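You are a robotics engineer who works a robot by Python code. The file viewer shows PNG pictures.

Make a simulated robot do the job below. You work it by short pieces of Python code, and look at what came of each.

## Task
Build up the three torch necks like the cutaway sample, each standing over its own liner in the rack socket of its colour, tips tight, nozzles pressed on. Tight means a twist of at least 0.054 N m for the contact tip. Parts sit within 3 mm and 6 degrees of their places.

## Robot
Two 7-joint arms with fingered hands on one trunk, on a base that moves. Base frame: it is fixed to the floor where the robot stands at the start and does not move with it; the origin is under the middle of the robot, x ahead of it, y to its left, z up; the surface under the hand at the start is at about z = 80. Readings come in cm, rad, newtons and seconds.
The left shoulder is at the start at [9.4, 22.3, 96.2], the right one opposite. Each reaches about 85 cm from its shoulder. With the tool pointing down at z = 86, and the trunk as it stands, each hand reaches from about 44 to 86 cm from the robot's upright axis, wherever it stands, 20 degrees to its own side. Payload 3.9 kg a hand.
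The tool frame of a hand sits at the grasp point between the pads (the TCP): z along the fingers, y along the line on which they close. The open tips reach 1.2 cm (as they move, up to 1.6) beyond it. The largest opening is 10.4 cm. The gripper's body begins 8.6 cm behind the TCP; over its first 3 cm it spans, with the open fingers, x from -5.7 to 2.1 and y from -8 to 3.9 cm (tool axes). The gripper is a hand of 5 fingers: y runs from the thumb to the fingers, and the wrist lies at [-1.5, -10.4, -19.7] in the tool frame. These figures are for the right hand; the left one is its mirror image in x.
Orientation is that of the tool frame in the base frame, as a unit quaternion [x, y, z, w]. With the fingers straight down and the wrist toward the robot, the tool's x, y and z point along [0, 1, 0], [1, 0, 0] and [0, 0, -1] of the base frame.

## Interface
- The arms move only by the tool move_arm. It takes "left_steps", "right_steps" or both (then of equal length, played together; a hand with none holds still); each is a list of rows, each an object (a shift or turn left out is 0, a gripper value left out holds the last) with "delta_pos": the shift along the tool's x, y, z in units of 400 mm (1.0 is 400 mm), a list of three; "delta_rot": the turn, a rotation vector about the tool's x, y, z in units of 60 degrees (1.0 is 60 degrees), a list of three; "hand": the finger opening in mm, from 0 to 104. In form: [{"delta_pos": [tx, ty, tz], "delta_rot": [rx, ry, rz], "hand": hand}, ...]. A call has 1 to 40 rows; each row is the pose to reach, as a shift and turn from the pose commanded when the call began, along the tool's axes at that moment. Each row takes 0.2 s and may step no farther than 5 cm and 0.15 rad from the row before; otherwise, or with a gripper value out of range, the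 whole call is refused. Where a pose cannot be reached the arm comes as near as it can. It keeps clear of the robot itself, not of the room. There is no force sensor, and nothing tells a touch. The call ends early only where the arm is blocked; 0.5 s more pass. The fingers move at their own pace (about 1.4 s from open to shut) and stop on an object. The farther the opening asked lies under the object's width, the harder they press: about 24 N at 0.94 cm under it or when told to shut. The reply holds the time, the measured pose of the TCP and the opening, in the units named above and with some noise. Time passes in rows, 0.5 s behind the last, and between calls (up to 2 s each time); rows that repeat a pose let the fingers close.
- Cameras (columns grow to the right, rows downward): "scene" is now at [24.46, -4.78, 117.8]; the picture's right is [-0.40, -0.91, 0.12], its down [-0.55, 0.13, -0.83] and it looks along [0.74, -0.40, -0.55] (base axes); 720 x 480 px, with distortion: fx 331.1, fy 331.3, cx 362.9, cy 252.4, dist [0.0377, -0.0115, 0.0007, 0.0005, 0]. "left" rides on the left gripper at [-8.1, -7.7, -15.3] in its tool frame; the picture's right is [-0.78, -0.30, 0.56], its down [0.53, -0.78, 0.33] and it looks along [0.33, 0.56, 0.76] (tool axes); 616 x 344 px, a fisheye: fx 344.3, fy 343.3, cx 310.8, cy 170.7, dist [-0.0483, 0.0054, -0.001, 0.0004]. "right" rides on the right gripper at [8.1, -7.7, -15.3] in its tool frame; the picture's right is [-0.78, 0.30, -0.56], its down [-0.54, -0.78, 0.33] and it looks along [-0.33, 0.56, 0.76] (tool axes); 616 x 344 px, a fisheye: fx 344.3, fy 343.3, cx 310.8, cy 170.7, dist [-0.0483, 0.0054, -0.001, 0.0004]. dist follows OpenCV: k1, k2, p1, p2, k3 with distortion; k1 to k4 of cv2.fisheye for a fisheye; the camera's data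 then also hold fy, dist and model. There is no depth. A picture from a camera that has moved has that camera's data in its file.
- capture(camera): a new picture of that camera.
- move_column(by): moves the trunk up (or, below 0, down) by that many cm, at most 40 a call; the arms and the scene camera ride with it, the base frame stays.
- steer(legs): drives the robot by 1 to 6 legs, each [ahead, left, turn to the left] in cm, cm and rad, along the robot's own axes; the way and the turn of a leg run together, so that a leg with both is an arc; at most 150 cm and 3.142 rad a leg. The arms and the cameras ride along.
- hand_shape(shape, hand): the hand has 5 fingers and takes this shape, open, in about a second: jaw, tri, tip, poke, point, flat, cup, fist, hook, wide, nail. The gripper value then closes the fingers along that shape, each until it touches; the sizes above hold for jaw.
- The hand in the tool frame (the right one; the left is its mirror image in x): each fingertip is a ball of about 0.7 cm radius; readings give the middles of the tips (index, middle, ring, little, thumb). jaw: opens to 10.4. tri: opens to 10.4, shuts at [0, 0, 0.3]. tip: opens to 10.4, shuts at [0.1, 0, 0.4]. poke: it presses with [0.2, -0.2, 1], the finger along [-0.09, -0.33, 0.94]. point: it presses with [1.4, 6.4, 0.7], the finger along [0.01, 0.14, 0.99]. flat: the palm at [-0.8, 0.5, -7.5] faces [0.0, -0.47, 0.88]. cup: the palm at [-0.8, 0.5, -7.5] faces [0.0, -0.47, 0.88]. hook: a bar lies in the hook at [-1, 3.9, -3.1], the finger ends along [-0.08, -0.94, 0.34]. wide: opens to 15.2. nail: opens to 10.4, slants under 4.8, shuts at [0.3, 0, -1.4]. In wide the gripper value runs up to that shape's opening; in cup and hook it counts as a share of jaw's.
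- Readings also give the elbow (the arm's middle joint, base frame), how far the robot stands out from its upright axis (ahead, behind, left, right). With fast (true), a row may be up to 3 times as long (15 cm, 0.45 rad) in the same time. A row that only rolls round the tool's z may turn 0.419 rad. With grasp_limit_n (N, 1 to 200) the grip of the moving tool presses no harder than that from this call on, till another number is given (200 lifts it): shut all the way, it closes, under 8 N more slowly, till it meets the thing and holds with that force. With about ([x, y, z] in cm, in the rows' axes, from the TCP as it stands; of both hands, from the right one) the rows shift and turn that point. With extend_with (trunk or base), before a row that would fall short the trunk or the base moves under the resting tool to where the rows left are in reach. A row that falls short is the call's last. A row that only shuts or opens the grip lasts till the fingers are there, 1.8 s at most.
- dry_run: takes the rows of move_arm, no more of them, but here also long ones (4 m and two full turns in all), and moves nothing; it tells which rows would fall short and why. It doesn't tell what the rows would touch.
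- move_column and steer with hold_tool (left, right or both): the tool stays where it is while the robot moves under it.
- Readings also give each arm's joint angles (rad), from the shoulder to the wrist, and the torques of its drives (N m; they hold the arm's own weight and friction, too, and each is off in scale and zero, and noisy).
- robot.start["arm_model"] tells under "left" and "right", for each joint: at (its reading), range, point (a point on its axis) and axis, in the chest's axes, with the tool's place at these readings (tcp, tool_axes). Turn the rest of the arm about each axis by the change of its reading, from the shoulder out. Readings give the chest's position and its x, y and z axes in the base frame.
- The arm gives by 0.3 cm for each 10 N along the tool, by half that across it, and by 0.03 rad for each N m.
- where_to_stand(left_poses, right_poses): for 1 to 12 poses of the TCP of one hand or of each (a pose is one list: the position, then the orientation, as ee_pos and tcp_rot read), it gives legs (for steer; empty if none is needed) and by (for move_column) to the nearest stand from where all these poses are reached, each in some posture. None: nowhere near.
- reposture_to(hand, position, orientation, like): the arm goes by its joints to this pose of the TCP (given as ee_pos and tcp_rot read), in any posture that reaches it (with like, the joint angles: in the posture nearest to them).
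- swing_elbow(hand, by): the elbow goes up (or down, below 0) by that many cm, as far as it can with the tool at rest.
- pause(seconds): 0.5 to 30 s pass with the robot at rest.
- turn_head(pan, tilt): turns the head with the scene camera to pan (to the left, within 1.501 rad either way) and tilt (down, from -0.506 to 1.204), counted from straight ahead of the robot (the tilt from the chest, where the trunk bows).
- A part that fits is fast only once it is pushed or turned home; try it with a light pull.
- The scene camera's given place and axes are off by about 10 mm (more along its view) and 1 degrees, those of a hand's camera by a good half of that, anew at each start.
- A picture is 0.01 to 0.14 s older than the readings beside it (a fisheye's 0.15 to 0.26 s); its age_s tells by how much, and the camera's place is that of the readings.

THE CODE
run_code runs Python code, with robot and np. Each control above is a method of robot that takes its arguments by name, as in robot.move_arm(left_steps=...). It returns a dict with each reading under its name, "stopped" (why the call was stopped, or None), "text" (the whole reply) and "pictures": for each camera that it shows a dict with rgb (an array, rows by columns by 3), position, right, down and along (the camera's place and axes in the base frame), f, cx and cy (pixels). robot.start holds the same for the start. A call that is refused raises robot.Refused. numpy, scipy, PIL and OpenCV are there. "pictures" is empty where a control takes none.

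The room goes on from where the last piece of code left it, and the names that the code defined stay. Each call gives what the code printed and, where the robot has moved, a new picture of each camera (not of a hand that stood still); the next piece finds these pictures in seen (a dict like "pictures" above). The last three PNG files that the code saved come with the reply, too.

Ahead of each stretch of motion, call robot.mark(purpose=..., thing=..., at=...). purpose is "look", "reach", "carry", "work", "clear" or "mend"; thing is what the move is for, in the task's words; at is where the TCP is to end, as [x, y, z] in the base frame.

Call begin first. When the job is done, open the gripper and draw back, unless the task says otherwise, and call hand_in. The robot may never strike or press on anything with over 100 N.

Request:
begin()

```text
The code runs in /workdir/runs/start0.
time_s: 0.0
left_ee_pos: [49.71, -8.01, 110.54]
left_tcp_rot: [0.707, 0.707, 0.0, -0.001]
left_width: 10.34
left_shape: jaw
left_fingertips: [[-0.57, 5.77, 0.28], [1.05, 5.86, 0.44], [2.87, 6.03, 0.02], [4.31, 5.74, -1.88], [0.07, -5.81, 0.17]]
left_joint angles: [2.398, -0.058, -1.058, 1.237, 1.264, -2.012, 1.196]
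left_joint torques: [12.44, 3.85, 4.7, -2.18, -0.78, 0.38, -0.03]
left_elbow: [37.21, 18.7, 113.39]
right_ee_pos: [37.41, -41.38, 110.12]
right_tcp_rot: [0.708, 0.707, -0.002, -0.001]
right_width: 10.38
right_shape: jaw
right_fingertips: [[0.61, 5.82, 0.27], [-1.1, 5.92, 0.38], [-2.81, 5.94, 0.04], [-4.32, 5.6, -1.91], [-0.01, -5.91, 0.17]]
right_joint angles: [0.677, 2.004, 0.463, 1.763, 2.011, -1.642, 0.363]
right_joint torques: [3.21, 10.73, 4.85, -1.86, -0.41, 0.8, 0.0]
right_elbow: [5.55, -51.93, 110.26]
trunk travel left (down, up): [-10.0, 29.1]
robot x, y, heading: [0.09, -0.1, 0.002]
stands out: [57.4, 44.6, 28.1, 59.4]
chest position: [5.8, -0.24, 97.39]
chest axes: [[0.9549, 0.0007, -0.2971], [0.0, 1.0, 0.0023], [0.2971, -0.0022, 0.9549]]
head pan, tilt: [-0.431, 0.309]
at 0 s; pictures: scene, right, left
```

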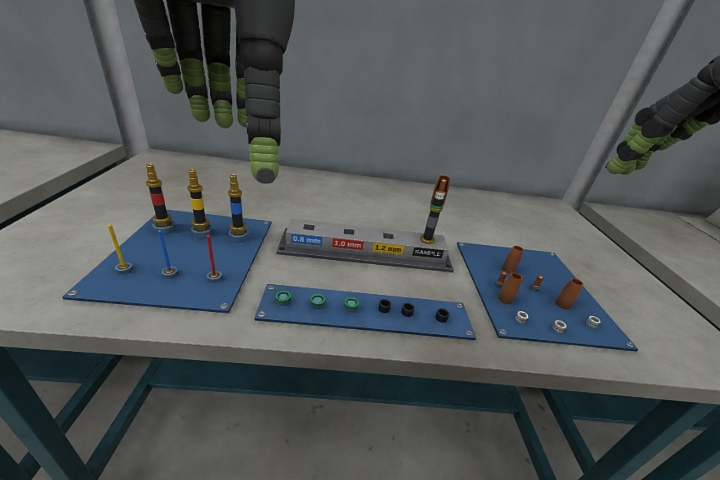

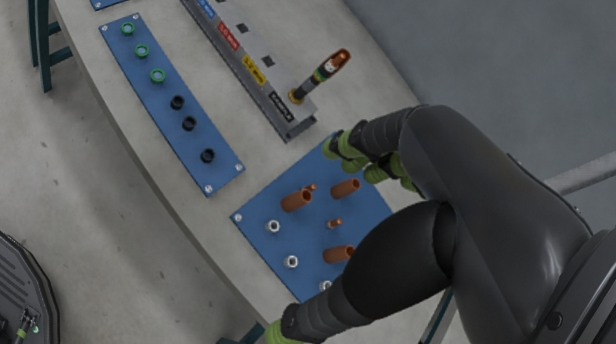

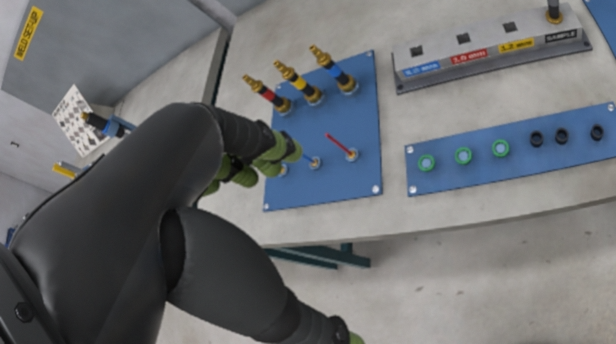

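```python
from PIL import Image
import cv2, json
S=robot.start
print(S.keys())
for k,p in S['pictures'].items():
    print(k,{a:(b if a!='rgb' else b.shape) for a,b in p.items()})
print(json.dumps(S['arm_model'],default=lambda o: np.array(o).tolist()))
def zoom(p,box,s,name):
    im=Image.fromarray(p['rgb'] if isinstance(p,dict) else p).crop(box)
    im=im.resize((int(im.width*s),int(im.height*s)),Image.LANCZOS); im.save(name); return im
P=S['pictures']
zoom(P['scene'],(400,160,480,270),8,'a.png')
zoom(P['scene'],(60,150,290,320),5,'b.png')
zoom(P['scene'],(440,230,650,360),6,'c.png')
```

```text
dict_keys(['stopped', 'text', 'time_s', 'left_ee_pos', 'left_tcp_rot', 'left_width', 'left_shape', 'left_fingertips', 'left_joint angles', 'left_joint torques', 'left_elbow', 'right_ee_pos', 'right_tcp_rot', 'right_width', 'right_shape', 'right_fingertips', 'right_joint angles', 'right_joint torques', 'right_elbow', 'trunk travel left (down, up)', 'robot x, y, heading', 'stands out', 'chest position', 'chest axes', 'head pan, tilt', 'pictures', 'arm_model'])
scene {'position': array([ 24.46,  -4.78, 117.8 ]), 'right': array([-0.3994, -0.9086,  0.1221]), 'down': array([-0.5472,  0.1294, -0.827 ]), 'along': array([ 0.7356, -0.3971, -0.5488]), 'f': 331.1, 'cx': 362.9, 'cy': 252.4, 'fy': 331.3, 'dist': array([ 0.0377, -0.0115,  0.0007,  0.0005,  0.    ]), 'model': 'radial', 'age_s': 0.066, 'rgb': (480, 720, 3)}
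right {'position': array([ 29.72, -33.34, 125.34]), 'right': array([ 0.2976, -0.7765,  0.5555]), 'down': array([-0.7772, -0.535 , -0.3313]), 'along': array([ 0.5544, -0.3331, -0.7626]), 'f': 344.3, 'cx': 310.8, 'cy': 170.7, 'fy': 343.3, 'dist': array([-0.0483,  0.0054, -0.001 ,  0.0004]), 'model': 'fisheye', 'age_s': 0.243, 'rgb': (344, 616, 3)}
left {'position': array([ 42.13, -16.14, 125.8 ]), 'right': array([-0.2948, -0.776 , -0.5575]), 'down': array([-0.7786,  0.5333, -0.3307]), 'along': array([ 0.5539,  0.3367, -0.7614]), 'f': 344.3, 'cx': 310.8, 'cy': 170.7, 'fy': 343.3, 'dist': array([-0.0483,  0.0054, -0.001 ,  0.0004]), 'model': 'fisheye', 'age_s': 0.214, 'rgb': (344, 616, 3)}
{"left": {"at": [2.39826, -0.05672, -1.05749, 1.23779, 1.26414, -2.01219, 1.1952], "range": [[-1.15192, 2.96706], [-0.40143, 2.56563], [-2.56563, 2.56563], [0.03491, 2.51327], [-2.86234, 2.86234], [-2.00713, 2.00713], [-3.00197, 3.00197]], "point": [[3.83, 15.58, -0.01], [3.83, 22.53, -0.03], [10.46, 21.98, 7.21], [25.13, 18.97, 24.69], [25.18, 11.31, 30.94], [22.01, -5.94, 41.66], [26.48, -5.96, 38.45]], "axis": [[-0.0007, -1.0, 0.0022], [-0.7374, 0.002, 0.6755], [-0.6744, 0.0555, -0.7363], [0.6232, -0.4921, -0.6079], [0.1539, 0.8392, -0.5216], [-0.5429, -0.3693, -0.7543], [-0.8122, 0.0026, 0.5834]], "slides": [false, false, false, false, false, false, false], "tcp": [37.85, -7.51, 25.94], "tool_axes": [[0.0006, 1.0, -0.0036], [0.9547, 0.0005, 0.2976], [0.2976, -0.0036, -0.9547]]}, "right": {"at": [0.67632, 2.00434, 0.46164, 1.76208, 2.01132, -1.64218, 0.36373], "range": [[-1.15192, 2.96706], [-0.40143, 2.56563], [-2.56563, 2.56563], [0.03491, 2.51327], [-2.86234, 2.86234], [-2.00713, 2.00713], [-3.00197, 3.00197]], "point": [[3.81, -15.13, 0.06], [3.8, -22.08, 0.07], [1.21, -30.99, 3.31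], [-3.96, -51.4, 12.61], [0.39, -49.65, 21.31], [10.38, -42.3, 37.7], [14.85, -42.31, 34.5]], "axis": [[-0.0007, -1.0, 0.0022], [-0.7788, -0.0009, -0.6273], [-0.2641, -0.9066, 0.3292], [-0.8563, 0.3775, 0.3525], [0.4859, 0.3577, 0.7975], [0.2069, -0.9336, 0.2927], [0.8123, -0.0028, -0.5832]], "slides": [false, false, false, false, false, false, false], "tcp": [26.23, -40.87, 21.98], "tool_axes": [[0.0007, 1.0, -0.0039], [0.9546, 0.0005, 0.2978], [0.2978, -0.0039, -0.9546]]}}
at 0 s; pictures: a.png, b.png, c.png
```

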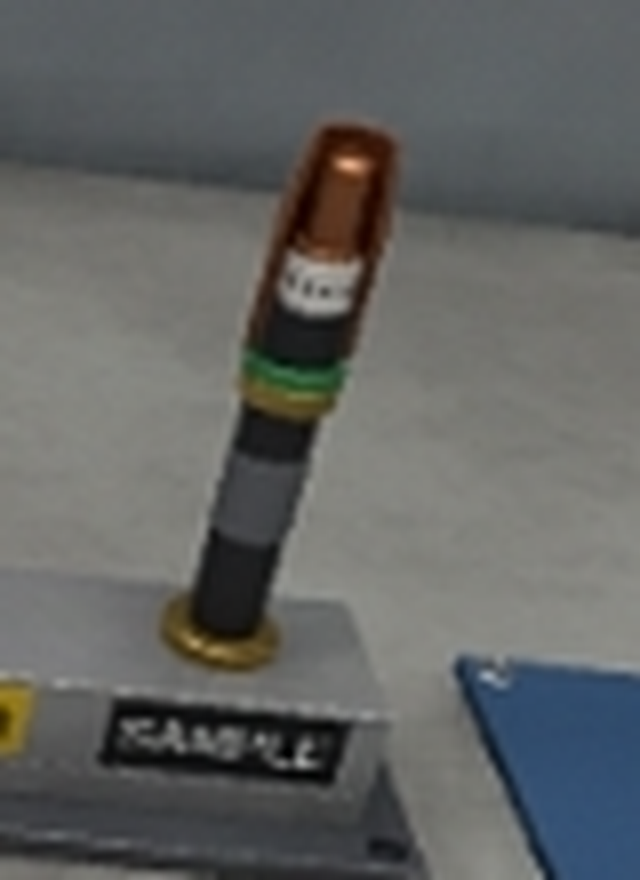

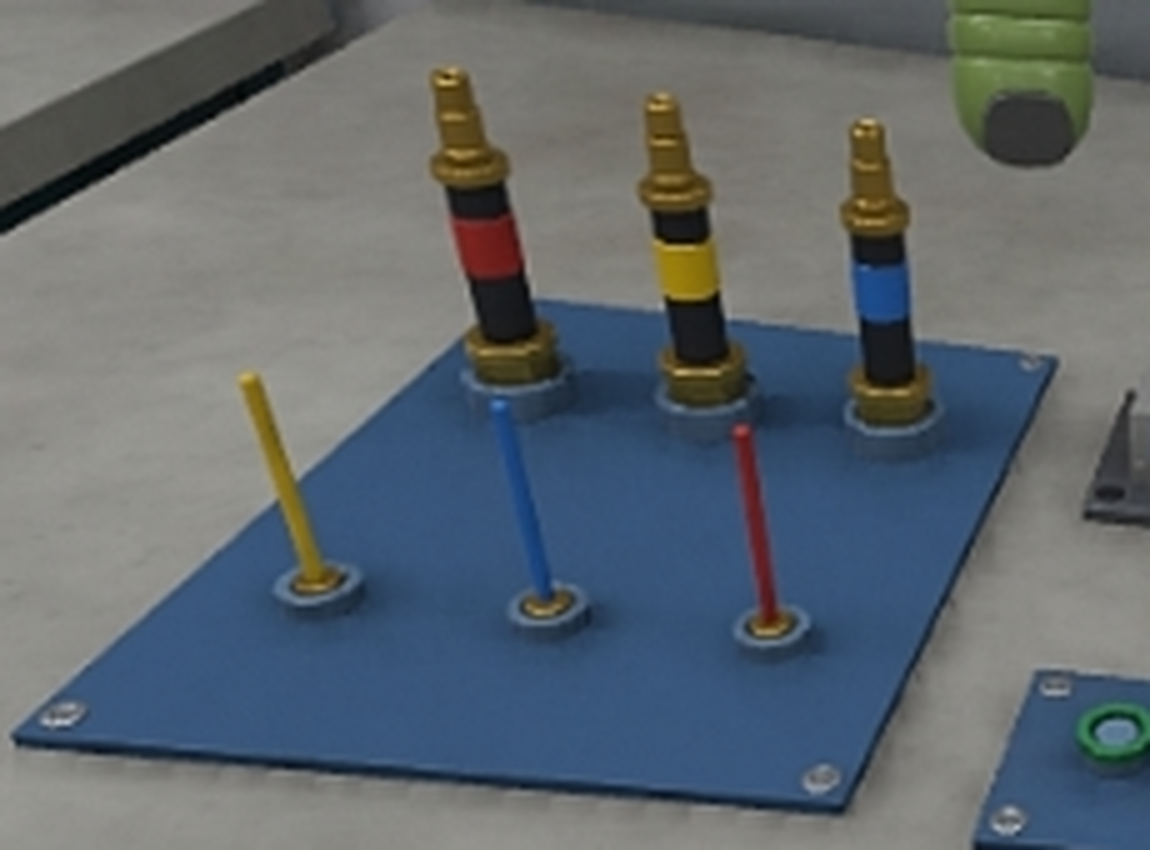

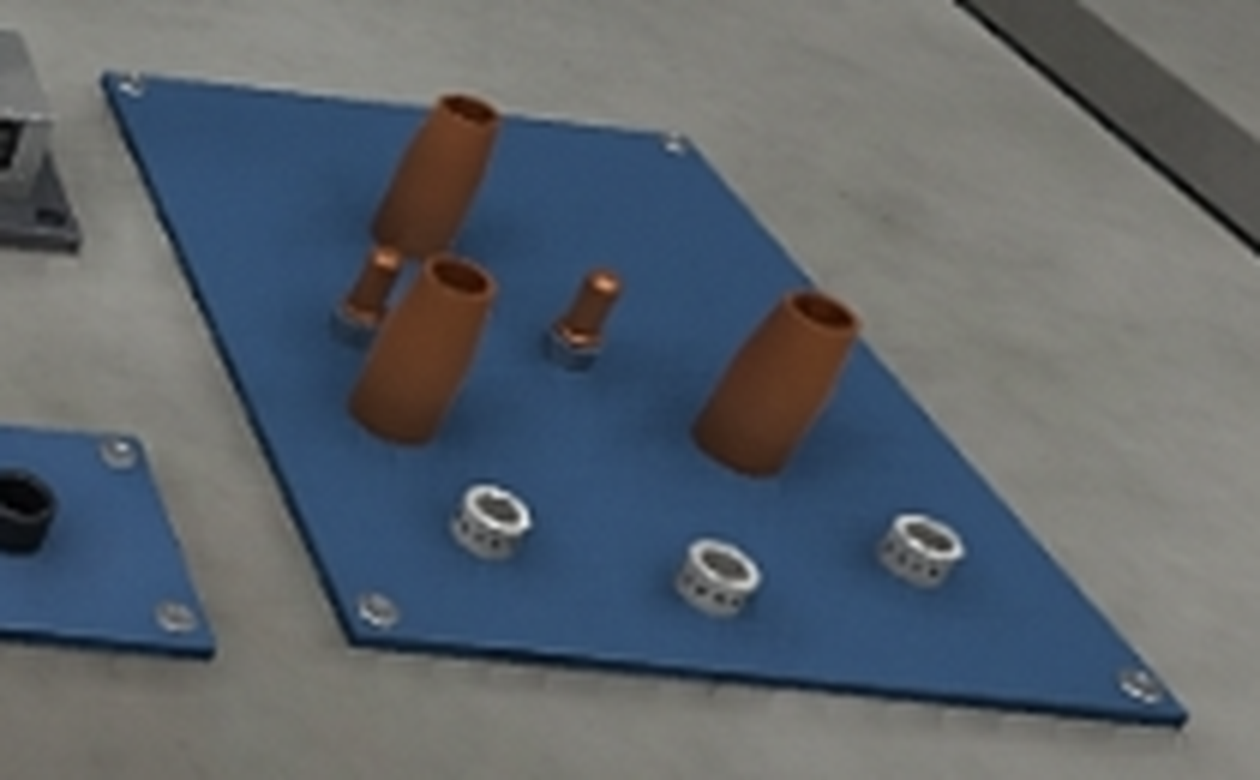

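```python
zoom(P['right'],(220,30,420,310),4,'a.png')
zoom(P['left'],(230,0,616,220),3.5,'b.png')
zoom(P['scene'],(250,200,490,350),5,'c.png')
```

```text
at 0 s; pictures: a.png, b.png, c.png
```

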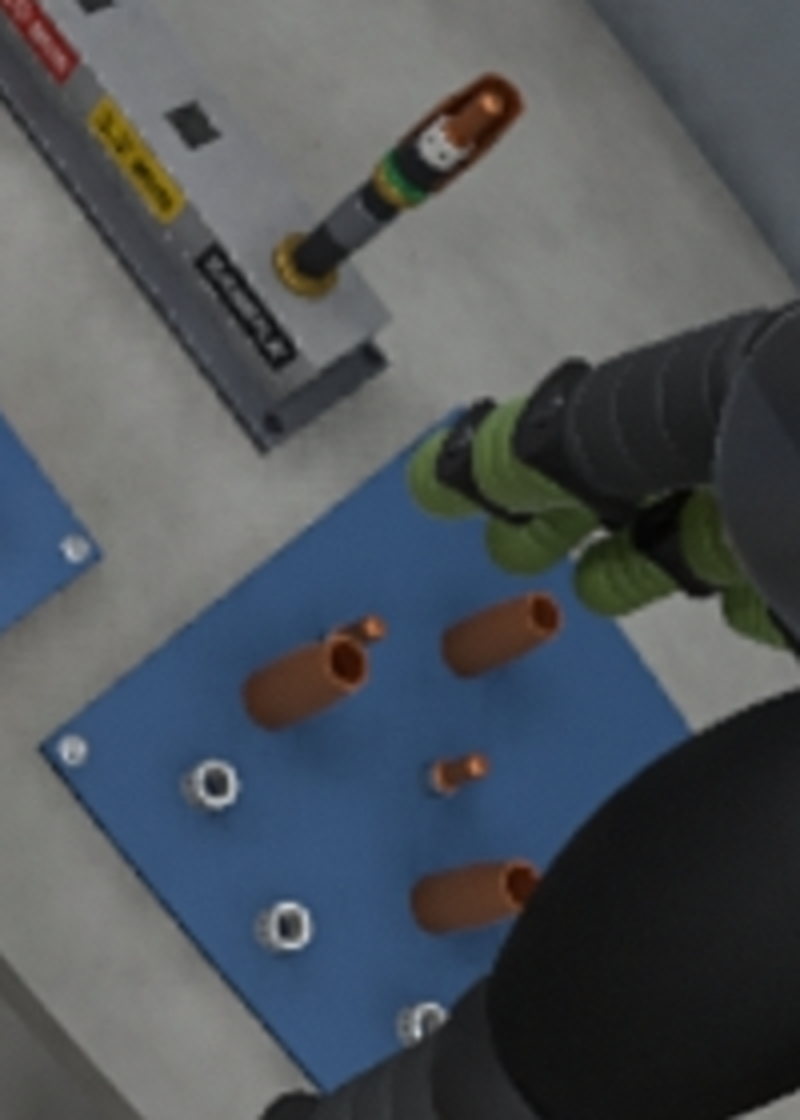

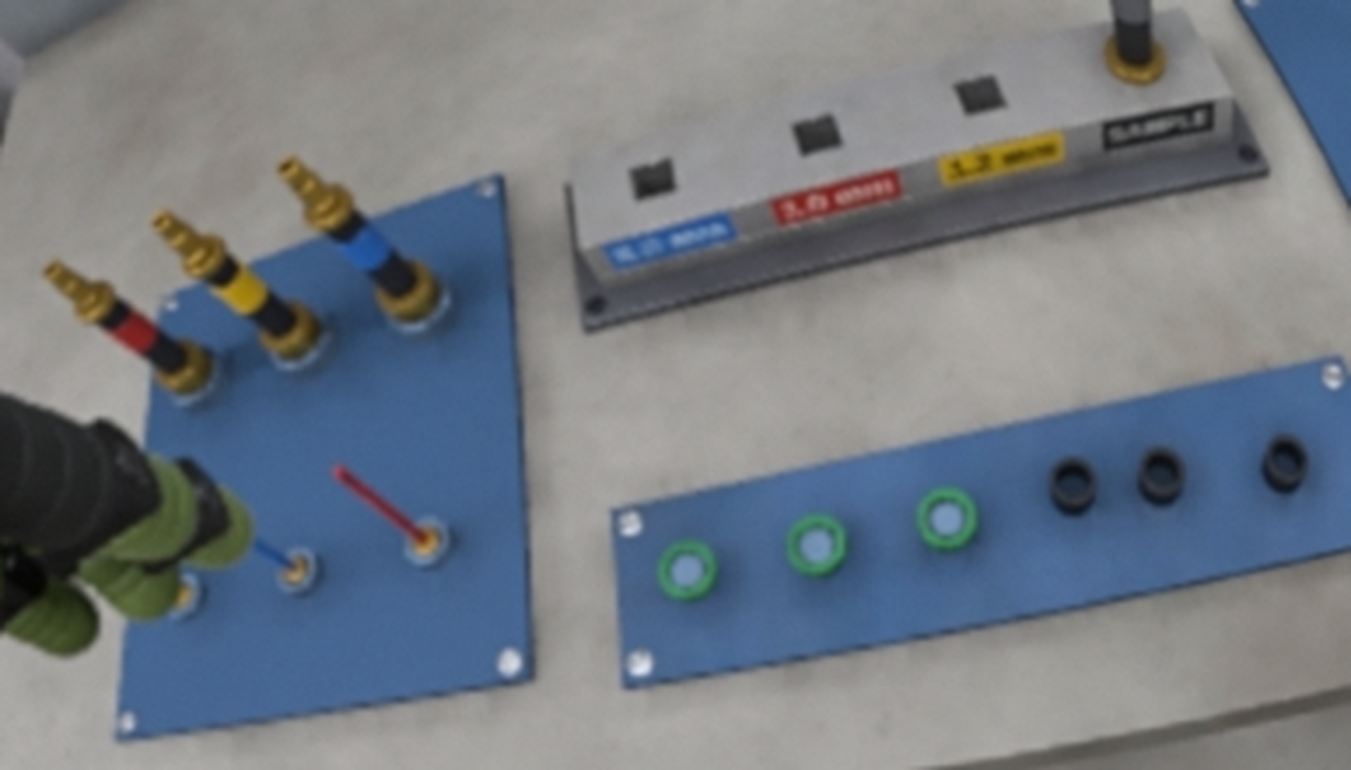

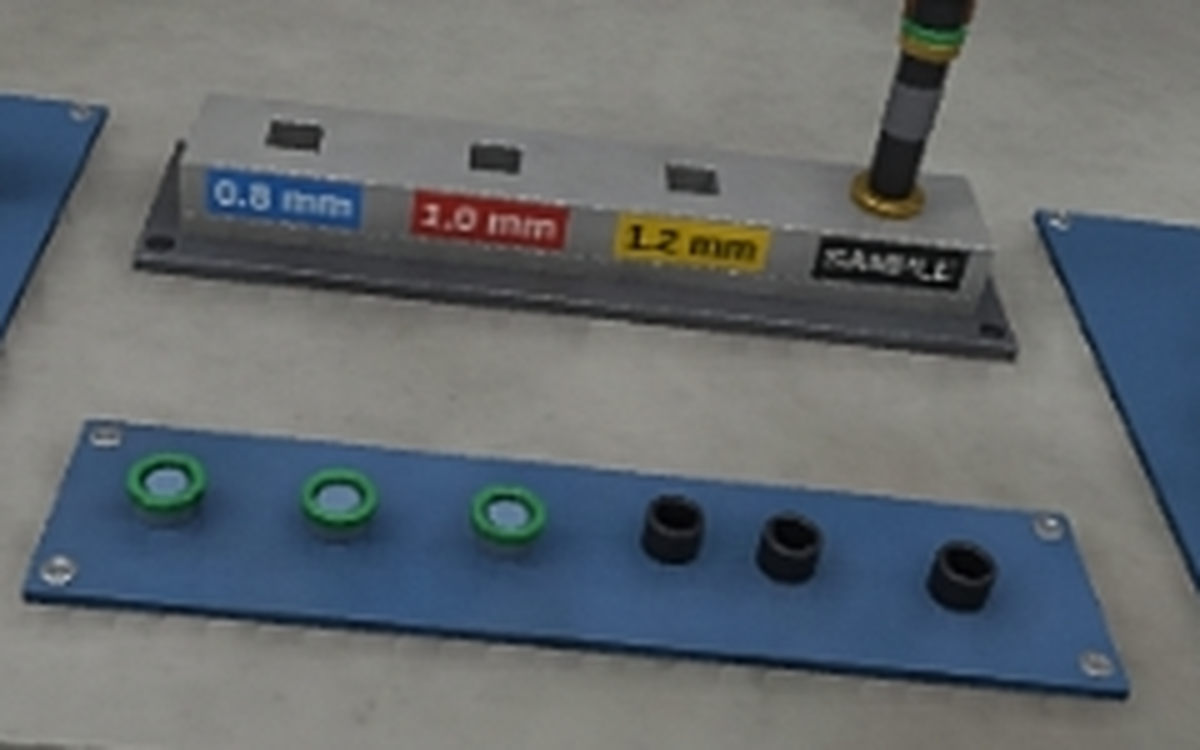

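```python
from scipy.spatial.transform import Rotation as Rot
from scipy.optimize import least_squares
np.set_printoptions(precision=3,suppress=True,linewidth=160)
def camR(p):
    R=np.stack([p['right'],p['down'],p['along']],1)
    u,s,vt=np.linalg.svd(R); return u@vt
def Kof(p): return np.array([[p['f'],0,p['cx']],[0,p['fy'],p['cy']],[0,0,1.]])
def projc(p,Xc):
    Xc=np.atleast_2d(Xc).astype(float)
    x=Xc[:,0]/Xc[:,2]; y=Xc[:,1]/Xc[:,2]; d=p['dist']
    if p['model']=='fisheye':
        r=np.hypot(Xc[:,0],Xc[:,1])+1e-12; th=np.arctan2(r,Xc[:,2])
        td=th*(1+d[0]*th**2+d[1]*th**4+d[2]*th**6+d[3]*th**8)
        xd=Xc[:,0]/r*td; yd=Xc[:,1]/r*td
    else:
        r2=x*x+y*y; k=1+d[0]*r2+d[1]*r2**2+d[4]*r2**3
        xd=x*k+2*d[2]*x*y+d[3]*(r2+2*x*x); yd=y*k+d[2]*(r2+2*y*y)+2*d[3]*x*y
    return np.stack([p['f']*xd+p['cx'],p['fy']*yd+p['cy']],1)
def proj(p,X):
    return projc(p,(np.atleast_2d(X)-p['position'])@camR(p))
def rayc(p,uv):
    uv=np.array(uv,float).reshape(-1,1,2)
    if p['model']=='fisheye': n=cv2.fisheye.undistortPoints(uv,Kof(p),np.array(p['dist'],float))
    else: n=cv2.undistortPoints(uv,Kof(p),np.array(p['dist'],float))
    n=n.reshape(-1,2); v=np.c_[n,np.ones(len(n))]; return v/np.linalg.norm(v,axis=1)[:,None]
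def ray(p,uv): return (rayc(p,uv)@camR(p).T)[0]
def onz(p,uv,z):
    d=ray(p,uv); return p['position']+d*(z-p['position'][2])/d[2]
def tri(obs):
    A=np.zeros((3,3));b=np.zeros(3)
    for p,uv in obs:
        d=ray(p,uv);M=np.eye(3)-np.outer(d,d);A+=M;b+=M@p['position']
    X=np.linalg.solve(A,b)
    return X,[ (proj(p,X)[0]-uv).round(1).tolist() for p,uv in obs]
def zc(box,s,x,y): return (box[0]+x/s-0.5,box[1]+y/s-0.5)
sc=lambda x,y: zc((250,200),5,x,y); sb=lambda x,y: zc((60,150),5,x,y); sr=lambda x,y: zc((440,230),6,x,y)
le=lambda x,y: zc((230,0),3.5,x,y); ri=lambda x,y: zc((220,30),4,x,y)
pts={'seal0':[('scene',sc(167,482)),('left',le(688,570))],
'seal1':[('scene',sc(340,497)),('left',le(817,545))],
'seal2':[('scene',sc(508,513)),('left',le(947,518))],
'sockB':[('scene',sc(295,135)),('left',le(653,178))],
'sockR':[('scene',sc(495,158)),('left',le(817,134))],
'sockY':[('scene',sc(692,179)),('left',le(980,94)),('right',ri(193,125))],
'neckB':[('scene',sb(866,125)),('left',le(289,165))],
'neckY':[('scene',sb(659,100)),('left',le(163,220))],
'neckR':[('scene',sb(449,75)),('left',le(54,270))],
'linR':[('scene',sb(742,430)),('left',le(339,470))],
'linRb':[('scene',sb(771,625)),('left',le(427,541))],
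'linBb':[('scene',sb(547,603)),('left',le(297,569))],
'scrA':[('scene',sb(821,778)),('left',le(510,662))],
'scrB':[('scene',sc(57,571)),('left',le(640,663))],
'scrC':[('scene',sc(1048,526)),('left',le(1333,376)),('right',ri(75,549))],
'scrD':[('scene',sr(377,609)),('right',ri(72,750))],
'dif0':[('scene',sr(497,505)),('right',ri(216,783))],
'dif1':[('scene',sr(724,563)),('right',ri(290,925))],
'noz0':[('scene',sr(459,275)),('right',ri(346,662))],
'noz1':[('scene',sr(468,108)),('right',ri(543,613))],
'tip0':[('scene',sr(385,258)),('right',ri(374,627))],
'tip1':[('scene',sr(603,282)),('right',ri(476,766))],
'samp':[('scene',zc((400,160),8,350,162)),('right',ri(489,102))],
}
for k,o in pts.items():
    X,e=tri([(P[c],np.array(uv)) for c,uv in o]); print(k,X,e)
```

```text
seal0 [ 64.136 -13.483  81.783] [[1.9, 0.6], [-2.1, 0.1]]
seal1 [ 61.882 -18.484  81.866] [[2.1, 0.5], [-2.4, 0.2]]
seal2 [ 59.761 -23.486  81.792] [[2.5, 0.5], [-2.7, 0.2]]
sockB [ 80.663 -22.301  84.052] [[1.6, 0.5], [-2.0, 0.2]]
sockR [ 77.285 -29.728  84.066] [[1.9, 0.4], [-2.3, 0.3]]
sockY [ 72.951 -36.414  85.06 ] [[1.9, -0.7], [-2.6, 2.2], [1.0, 0.4]]
neckB [85.247 -9.305 93.599] [[1.4, 0.8], [-1.7, 0.1]]
neckY [87.907 -2.772 93.679] [[1.3, 0.8], [-1.4, 0.1]]
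neckR [90.65   3.677 93.713] [[1.1, 0.8], [-1.1, 0.0]]
linR [72.982 -3.971 88.864] [[1.2, 0.6], [-1.3, 0.1]]
linRb [72.672 -3.987 81.503] [[1.5, 0.6], [-1.5, 0.1]]
linBb [75.551  2.477 81.536] [[1.4, 0.6], [-1.3, 0.1]]
scrA [65.416 -4.863 80.962] [[1.7, 0.6], [-1.7, 0.1]]
scrB [62.245 -9.766 80.759] [[1.9, 0.6], [-2.0, 0.1]]
scrC [ 54.599 -41.463  81.532] [[2.9, -0.8], [-3.3, 1.5], [0.5, 0.7]]
scrD [ 48.058 -44.75   80.707] [[-0.0, -0.0], [-0.0, 0.0]]
dif0 [ 49.349 -49.88   81.908] [[-0.0, -0.0], [-0.0, 0.0]]
dif1 [ 45.84  -54.743  81.779] [[-0.3, -0.3], [-0.1, 0.4]]
noz0 [ 54.124 -51.112  86.174] [[-0.1, -0.1], [-0.0, 0.1]]
noz1 [ 61.087 -58.482  86.364] [[-0.1, -0.1], [-0.0, 0.2]]
tip0 [ 57.637 -52.765  83.842] [[-0.1, -0.1], [-0.0, 0.1]]
tip1 [ 54.807 -59.1    83.813] [[-0.1, -0.1], [-0.0, 0.1]]
samp [ 70.062 -43.556  97.44 ] [[0.0, 0.0], [0.0, -0.0]]
at 0 s; pictures: none, as the robot has not moved
```

```python
import time
caps={c:[robot.capture(camera=c) for i in range(8)] for c in ['scene','left','right']}
r=caps['left'][0]; print(r.keys()); print(r['text'])
for c in caps:
    for r in caps[c]:
        p=r['pictures'][c]; print(c,r.get('time_s'),p['position'],p['along'],r.get('left_ee_pos'),r.get('left_tcp_rot'),r.get('robot x, y, heading'),r.get('right_joint torques'))
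```

```text
dict_keys(['stopped', 'text', 'taken', 'pictures'])
taken
scene None [ 24.46  -4.78 117.8 ] [ 0.736 -0.397 -0.549] None None None None
scene None [ 24.46  -4.78 117.8 ] [ 0.736 -0.397 -0.549] None None None None
scene None [ 24.46  -4.78 117.8 ] [ 0.736 -0.397 -0.549] None None None None
scene None [ 24.46  -4.78 117.8 ] [ 0.736 -0.397 -0.549] None None None None
scene None [ 24.46  -4.78 117.8 ] [ 0.736 -0.397 -0.549] None None None None
scene None [ 24.46  -4.78 117.8 ] [ 0.736 -0.397 -0.549] None None None None
scene None [ 24.46  -4.78 117.8 ] [ 0.736 -0.397 -0.549] None None None None
scene None [ 24.46  -4.78 117.8 ] [ 0.736 -0.397 -0.549] None None None None
left None [ 42.13 -16.14 125.8 ] [ 0.554  0.337 -0.761] None None None None
left None [ 42.13 -16.14 125.8 ] [ 0.554  0.337 -0.761] None None None None
left None [ 42.13 -16.14 125.8 ] [ 0.554  0.337 -0.761] None None None None
left None [ 42.13 -16.14 125.8 ] [ 0.554  0.337 -0.761] None None None None
left None [ 42.13 -16.14 125.8 ] [ 0.554  0.337 -0.761] None None None None
left None [ 42.13 -16.14 125.8 ] [ 0.554  0.337 -0.761] None None None None
left None [ 42.13 -16.14 125.8 ] [ 0.554  0.337 -0.761] None None None None
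left None [ 42.13 -16.14 125.8 ] [ 0.554  0.337 -0.761] None None None None
right None [ 29.72 -33.34 125.34] [ 0.554 -0.333 -0.763] None None None None
right None [ 29.72 -33.34 125.34] [ 0.554 -0.333 -0.763] None None None None
right None [ 29.72 -33.34 125.34] [ 0.554 -0.333 -0.763] None None None None
right None [ 29.72 -33.34 125.34] [ 0.554 -0.333 -0.763] None None None None
right None [ 29.72 -33.34 125.34] [ 0.554 -0.333 -0.763] None None None None
right None [ 29.72 -33.34 125.34] [ 0.554 -0.333 -0.763] None None None None
right None [ 29.72 -33.34 125.34] [ 0.554 -0.333 -0.763] None None None None
right None [ 29.72 -33.34 125.34] [ 0.554 -0.333 -0.763] None None None None
at 0 s; pictures: none, as the robot has not moved
```

```python
def avg(c,n=8):
    ps=[robot.capture(camera=c)['pictures'][c] for i in range(n)]
    p=dict(ps[-1]); p['rgb']=np.mean([q['rgb'].astype(np.float32) for q in ps],0)
    p['std']=float(np.std([q['rgb'].astype(np.float32) for q in ps],0).mean())
    return p
def zoom(p,box,s,name=None,gain=1.0,gam=1.0):
    a=np.asarray(p['rgb'] if isinstance(p,dict) else p,np.float32)
    x0,y0,x1,y1=box
    M=np.array([[1/s,0,x0-0.5+0.5/s],[0,1/s,y0-0.5+0.5/s]])
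    o=cv2.warpAffine(a,M,(int((x1-x0)*s),int((y1-y0)*s)),flags=cv2.INTER_CUBIC|cv2.WARP_INVERSE_MAP)
    o=(np.clip(o*gain/255,0,1)**gam*255).astype(np.uint8)
    if name: Image.fromarray(o).save(name)
    return o
A0={c:avg(c,16) for c in ['scene','left','right']}
print([A0[c]['std'] for c in A0])
zoom(A0['scene'],(135,155,260,245),10,'a.png',gam=0.75)
zoom(A0['scene'],(410,168,465,252),12,'b.png',gam=0.75)
zoom(A0['left'],(235,35,375,185),7,'c.png',gam=0.8)
```

```text
[0.7287440896034241, 4.9685564041137695, 3.524646282196045]
at 0 s; pictures: a.png, b.png, c.png
```

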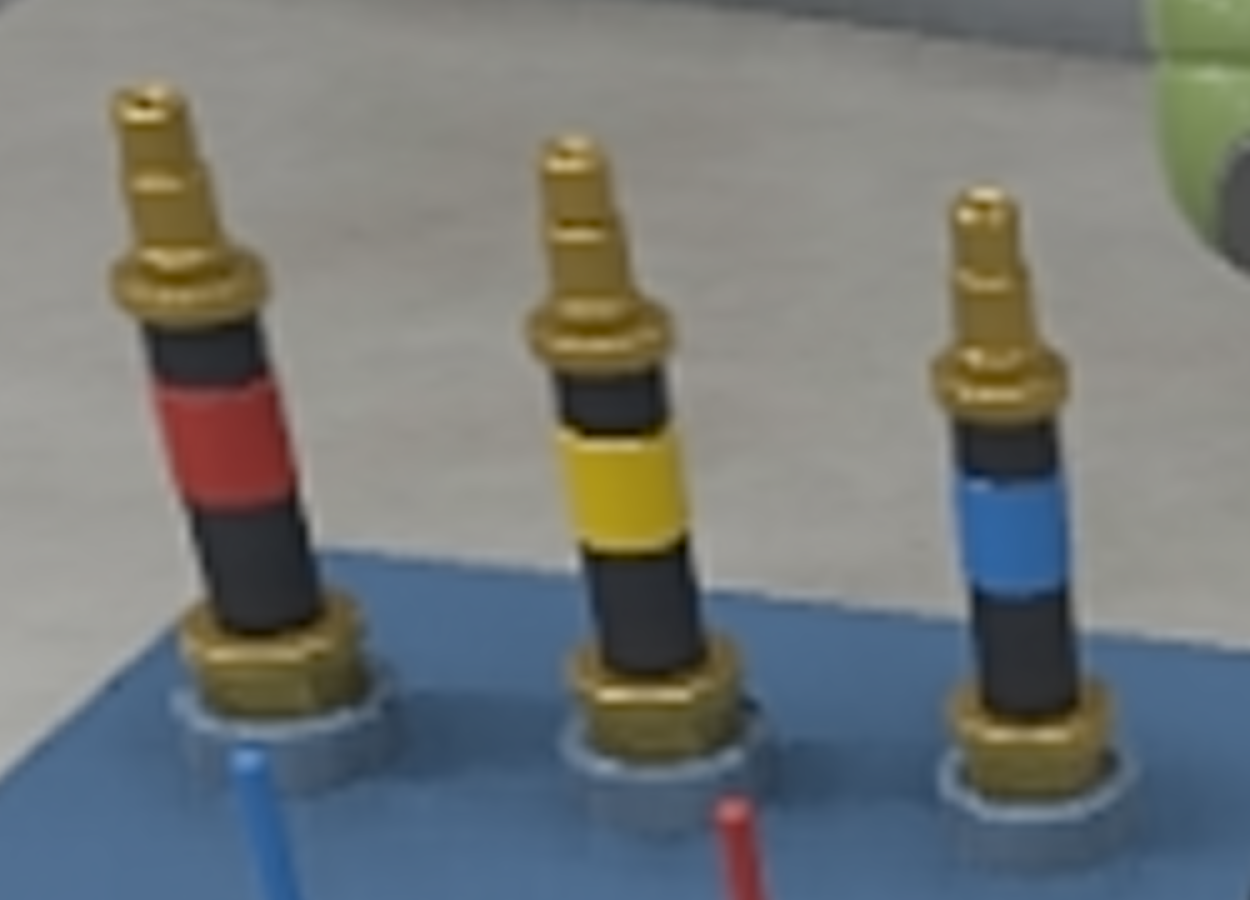

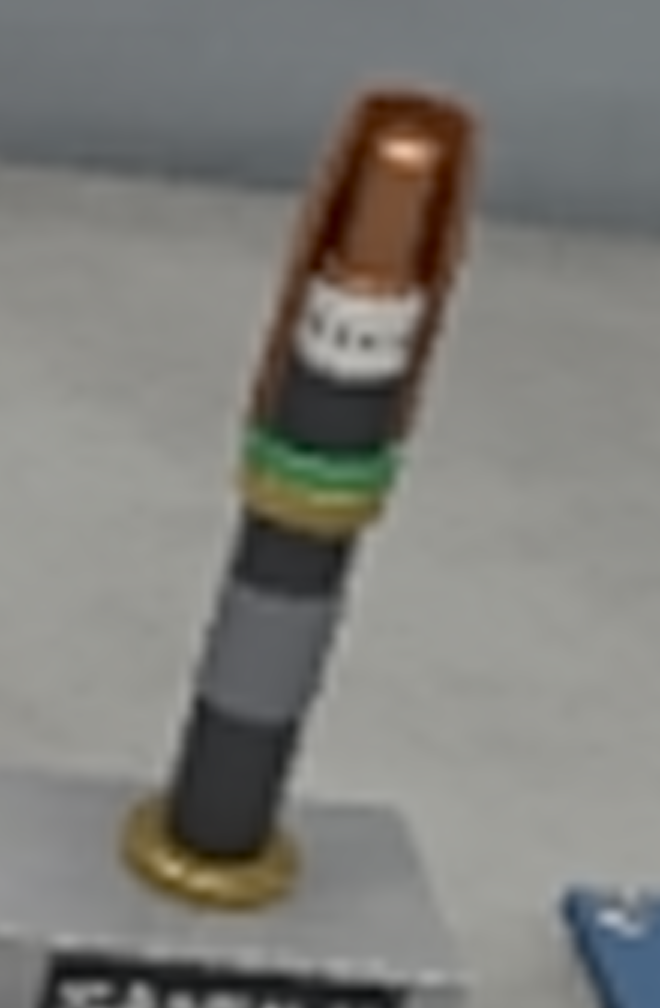

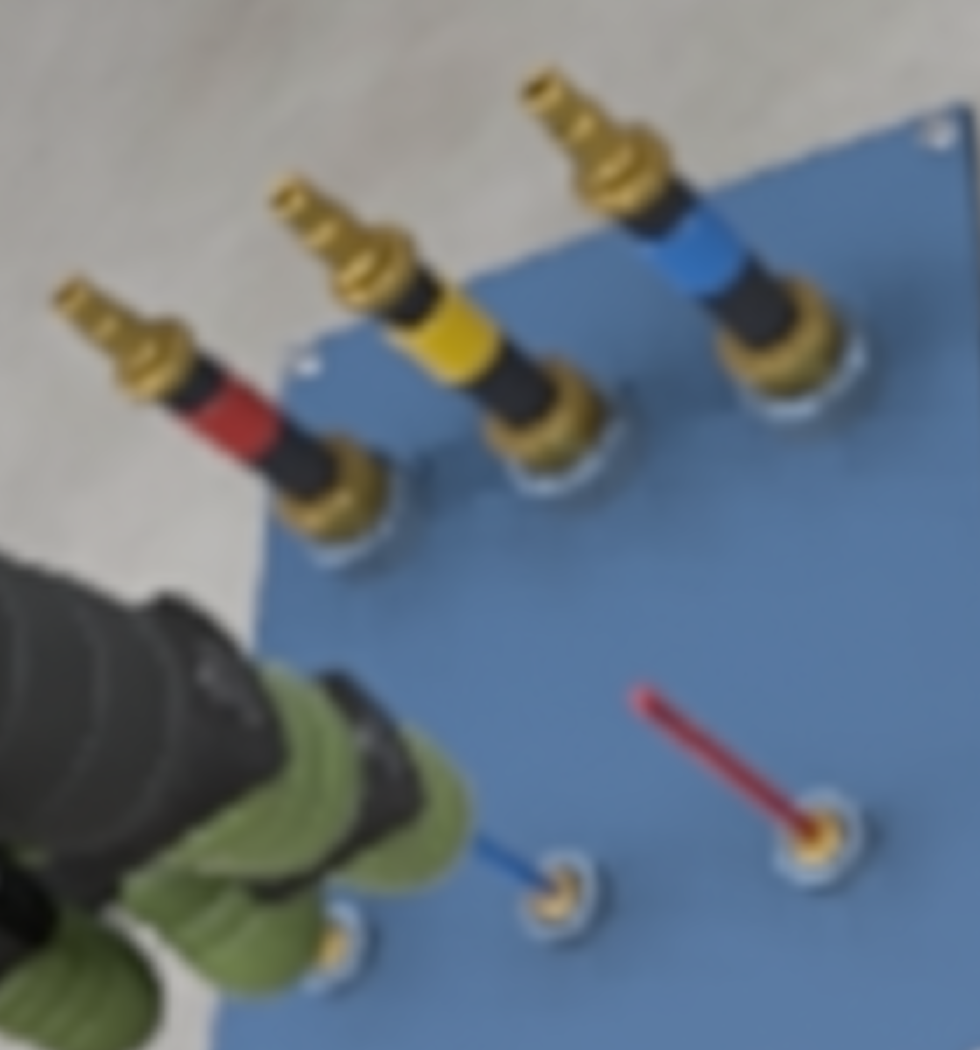

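```python
AM=S['arm_model']
def fk(h,q,allp=False):
    m=AM[h]; R=np.eye(3); t=np.zeros(3); pts=[];axs=[]
    for i in range(7):
        a=np.array(m['axis'][i],float);a/=np.linalg.norm(a);p=np.array(m['point'][i],float)
        pts.append(R@p+t);axs.append(R@a)
        Ri=Rot.from_rotvec(a*(q[i]-m['at'][i])).as_matrix()
        t=R@(p-Ri@p)+t; R=R@Ri
    T=np.array(m['tool_axes']).T
    u,s,vt=np.linalg.svd(T);T=u@vt
    pos=R@np.array(m['tcp'])+t
    if allp: return pos,R@T,np.array(pts),np.array(axs)
    return pos,R@T
def ik(h,pos,R,q0,it=60,margin=0.03):
    m=AM[h];lo,hi=np.array(m['range']).T;lo=lo+margin;hi=hi-margin;q=np.clip(np.array(q0,float),lo,hi)
    for k in range(it):
        p,Rc,pts,axs=fk(h,q,True)
        e=np.r_[(pos-p)/30,Rot.from_matrix(R@Rc.T).as_rotvec()]
        if np.linalg.norm(e)<1e-4: break
        J=np.r_[np.cross(axs,p-pts).T/30,axs.T]
        w=np.ones(7)
        for _ in range(3):
            Jw=J*w
            dq=w*(Jw.T@np.linalg.solve(Jw@Jw.T+1e-3*np.eye(6),e))
            bad=((q>=hi-1e-6)&(dq>0))|((q<=lo+1e-6)&(dq<0))
            if not bad.any(): break
            w[bad]=0
        q=np.clip(q+dq*min(1,0.3/(np.abs(dq).max()+1e-9)),lo,hi)
    return q,np.linalg.norm(e)
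def Rdown(yaw):
    return Rot.from_euler('z',yaw).as_matrix()@np.array([[0,1,0],[1,0,0],[0,0,-1.]]).T
Cp=np.array(S['chest position']);Cr=np.array(S['chest axes']).T
for h in ['left','right']:
    p,R=fk(h,S[h+'_joint angles']);print(Cp+Cr@p,S[h+'_ee_pos'])
def yawrange(h,pw,Cp,Cr):
    q,e=ik(h,Cr.T@(pw-Cp),Cr.T@Rdown(0.3 if h=='right' else -0.3),AM['right']['at'] if h=='right' else np.array(AM['right']['at'])*[1,1,-1,1,-1,1,-1],it=150)
    if e>1e-2: return None
    out=[]
    for sg in (-1,1):
        qq=q.copy();y=0.3 if h=='right' else -0.3
        while abs(y)<3.1:
            q2,e=ik(h,Cr.T@(pw-Cp),Cr.T@Rdown(y+sg*0.1),qq)
            if e>3e-3:break
            qq=q2;y+=sg*0.1
        out.append(round(np.degrees(y)))
    return out,q.round(2).tolist(),(Cp+Cr@fk(h,q,True)[2][3]).round()
for dz,pit in [(0,0.302),(12,0.2),(12,0.0),(25,0)]:
  for d in (10,18):
    Cr2=Rot.from_euler('y',pit).as_matrix();Cp2=np.array([5.8,0,97.4+dz])
    print('dz',dz,'pitch',pit,'fwd',d)
    for nm,h,pw in [('tipB','right',(82-d,12,96)),('tipY','right',(82-d,-4,96)),('dif','right',(64-d,-30,82)),('ins','right',(64-d,-3,82)),('seal','left',(64-d,3,82)),('neckR','left',(82-d,40,92)),('sockY','left',(82-d,-4,95))]:
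        print('  ',nm,yawrange(h,np.array(pw,float),Cp2,Cr2))
```

```text
[ 49.647  -7.83  110.862] [49.71, -8.01, 110.54]
[ 37.362 -41.114 110.527] [37.41, -41.38, 110.12]
dz 0 pitch 0.302 fwd 10
   tipB None
   tipY None
   dif ([-120, 166], [-0.21, 2.13, 0.4, 2.0, 1.64, -0.63, 0.51], array([ 20., -49., 111.]))
   ins None
   seal None
   neckR None
   sockY None
dz 0 pitch 0.302 fwd 18
   tipB None
   tipY None
   dif ([-120, 178], [0.11, 1.84, 0.25, 2.27, 1.47, -0.88, 0.59], array([ 13., -53., 105.]))
   ins None
   seal None
   neckR None
   sockY None
dz 12 pitch 0.2 fwd 10
   tipB None
   tipY None
   dif ([-120, 178], [0.67, 1.01, -0.41, 1.99, 0.97, -1.25, 0.3], array([ 19., -49.,  94.]))
   ins None
   seal None
   neckR None
   sockY None
dz 12 pitch 0.2 fwd 18
   tipB None
   tipY None
   dif ([-103, 178], [0.26, 0.82, 0.08, 2.26, 0.89, -1.49, 0.19], array([ 13., -46.,  87.]))
   ins None
   seal None
   neckR None
   sockY None
dz 12 pitch 0.0 fwd 10
   tipB None
   tipY None
   dif ([-120, 178], [0.35, 0.81, -0.18, 1.99, 0.86, -1.41, 0.16], array([ 19., -46.,  89.]))
   ins None
   seal None
   neckR None
   sockY None
dz 12 pitch 0.0 fwd 18
   tipB None
   tipY None
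   dif ([-103, 178], [0.07, 0.62, 0.17, 2.26, 0.79, -1.62, 0.04], array([ 13., -42.,  83.]))
   ins None
   seal None
   neckR None
   sockY None
dz 25 pitch 0 fwd 10
   tipB None
   tipY None
   dif ([-178, 178], [0.13, 0.5, -0.04, 1.8, 0.63, -1.24, -0.16], array([ 15., -38.,  94.]))
   ins None
   seal None
   neckR None
   sockY None
dz 25 pitch 0 fwd 18
   tipB None
   tipY None
   dif ([-126, 178], [-0.13, 0.4, 0.16, 2.05, 0.6, -1.32, -0.24], array([  8., -35.,  92.]))
   ins None
   seal None
   neckR ([-34, 46], [-1.06, 2.48, 0.11, 1.39, -2.69, -0.23, -1.35], array([ 33.,  43., 133.]))
   sockY None
at 0 s; pictures: none, as the robot has not moved
```

```python
th=np.radians(-23.7); U=np.array([np.cos(th),np.sin(th),0]);V=np.array([-np.sin(th),np.cos(th),0])
uv=lambda X:np.array([X@U,X@V,X[2]])
for px in [(5,331),(200,345),(400,362),(700,386)]: print('edge',uv(onz(P['scene'],px,80.2)))
for z in (20,30,40):
    print(z,[onz(P['right'],px,z).round() for px in [(3,235),(35,268),(57,310),(60,340)]])
for px in [(152,385),(520,412)]: print('beam',[uv(onz(P['scene'],px,z)).round() for z in (15,30)])
def Q(R): return Rot.from_matrix(R).as_quat().tolist()
def W(u,v,z): return (u*U+v*V+[0,0,z])
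L=[list(W(*a))+Q(Rdown(th)) for a in [(82,40,92),(68,26,88),(82,-4,103),(82,12,93),(64,3,82)]]
Rr=[list(W(*a))+Q(Rdown(th)) for a in [(82,12,100),(82,-4,96),(64,-3,82),(64,-38,82),(80,-29,85)]]
print(robot.where_to_stand(left_poses=L,right_poses=Rr))
zoom(A0['right'],(0,0,616,344),2,'a.png',gam=0.7);zoom(A0['scene'],(0,0,720,480),2,'b.png',gam=0.7)
```

```text
edge [54.934 46.771 80.2  ]
edge [54.898 22.86  80.2  ]
edge [54.641 -4.415 80.2  ]
edge [ 55.165 -49.018  80.2  ]
20 [array([25.,  4., 20.]), array([ 23., -10.,  20.]), array([ 16., -22.,  20.]), array([  8., -26.,  20.])]
30 [array([25.,  1., 30.]), array([ 24., -12.,  30.]), array([ 17., -23.,  30.]), array([ 10., -27.,  30.])]
40 [array([26., -3., 40.]), array([ 24., -15.,  40.]), array([ 19., -24.,  40.]), array([ 12., -27.,  40.])]
beam [array([91., 61., 15.]), array([81., 53., 30.])]
beam [array([ 91., -62.,  15.]), array([ 81., -52.,  30.])]
{'stopped': None, 'text': 'legs: [[30.0, -15.0, 0.0]]\nby: 20.0', 'legs': [[30.0, -15.0, 0.0]], 'by': 20.0, 'pictures': {}}
at 0 s; pictures: scene, a.png, b.png
```

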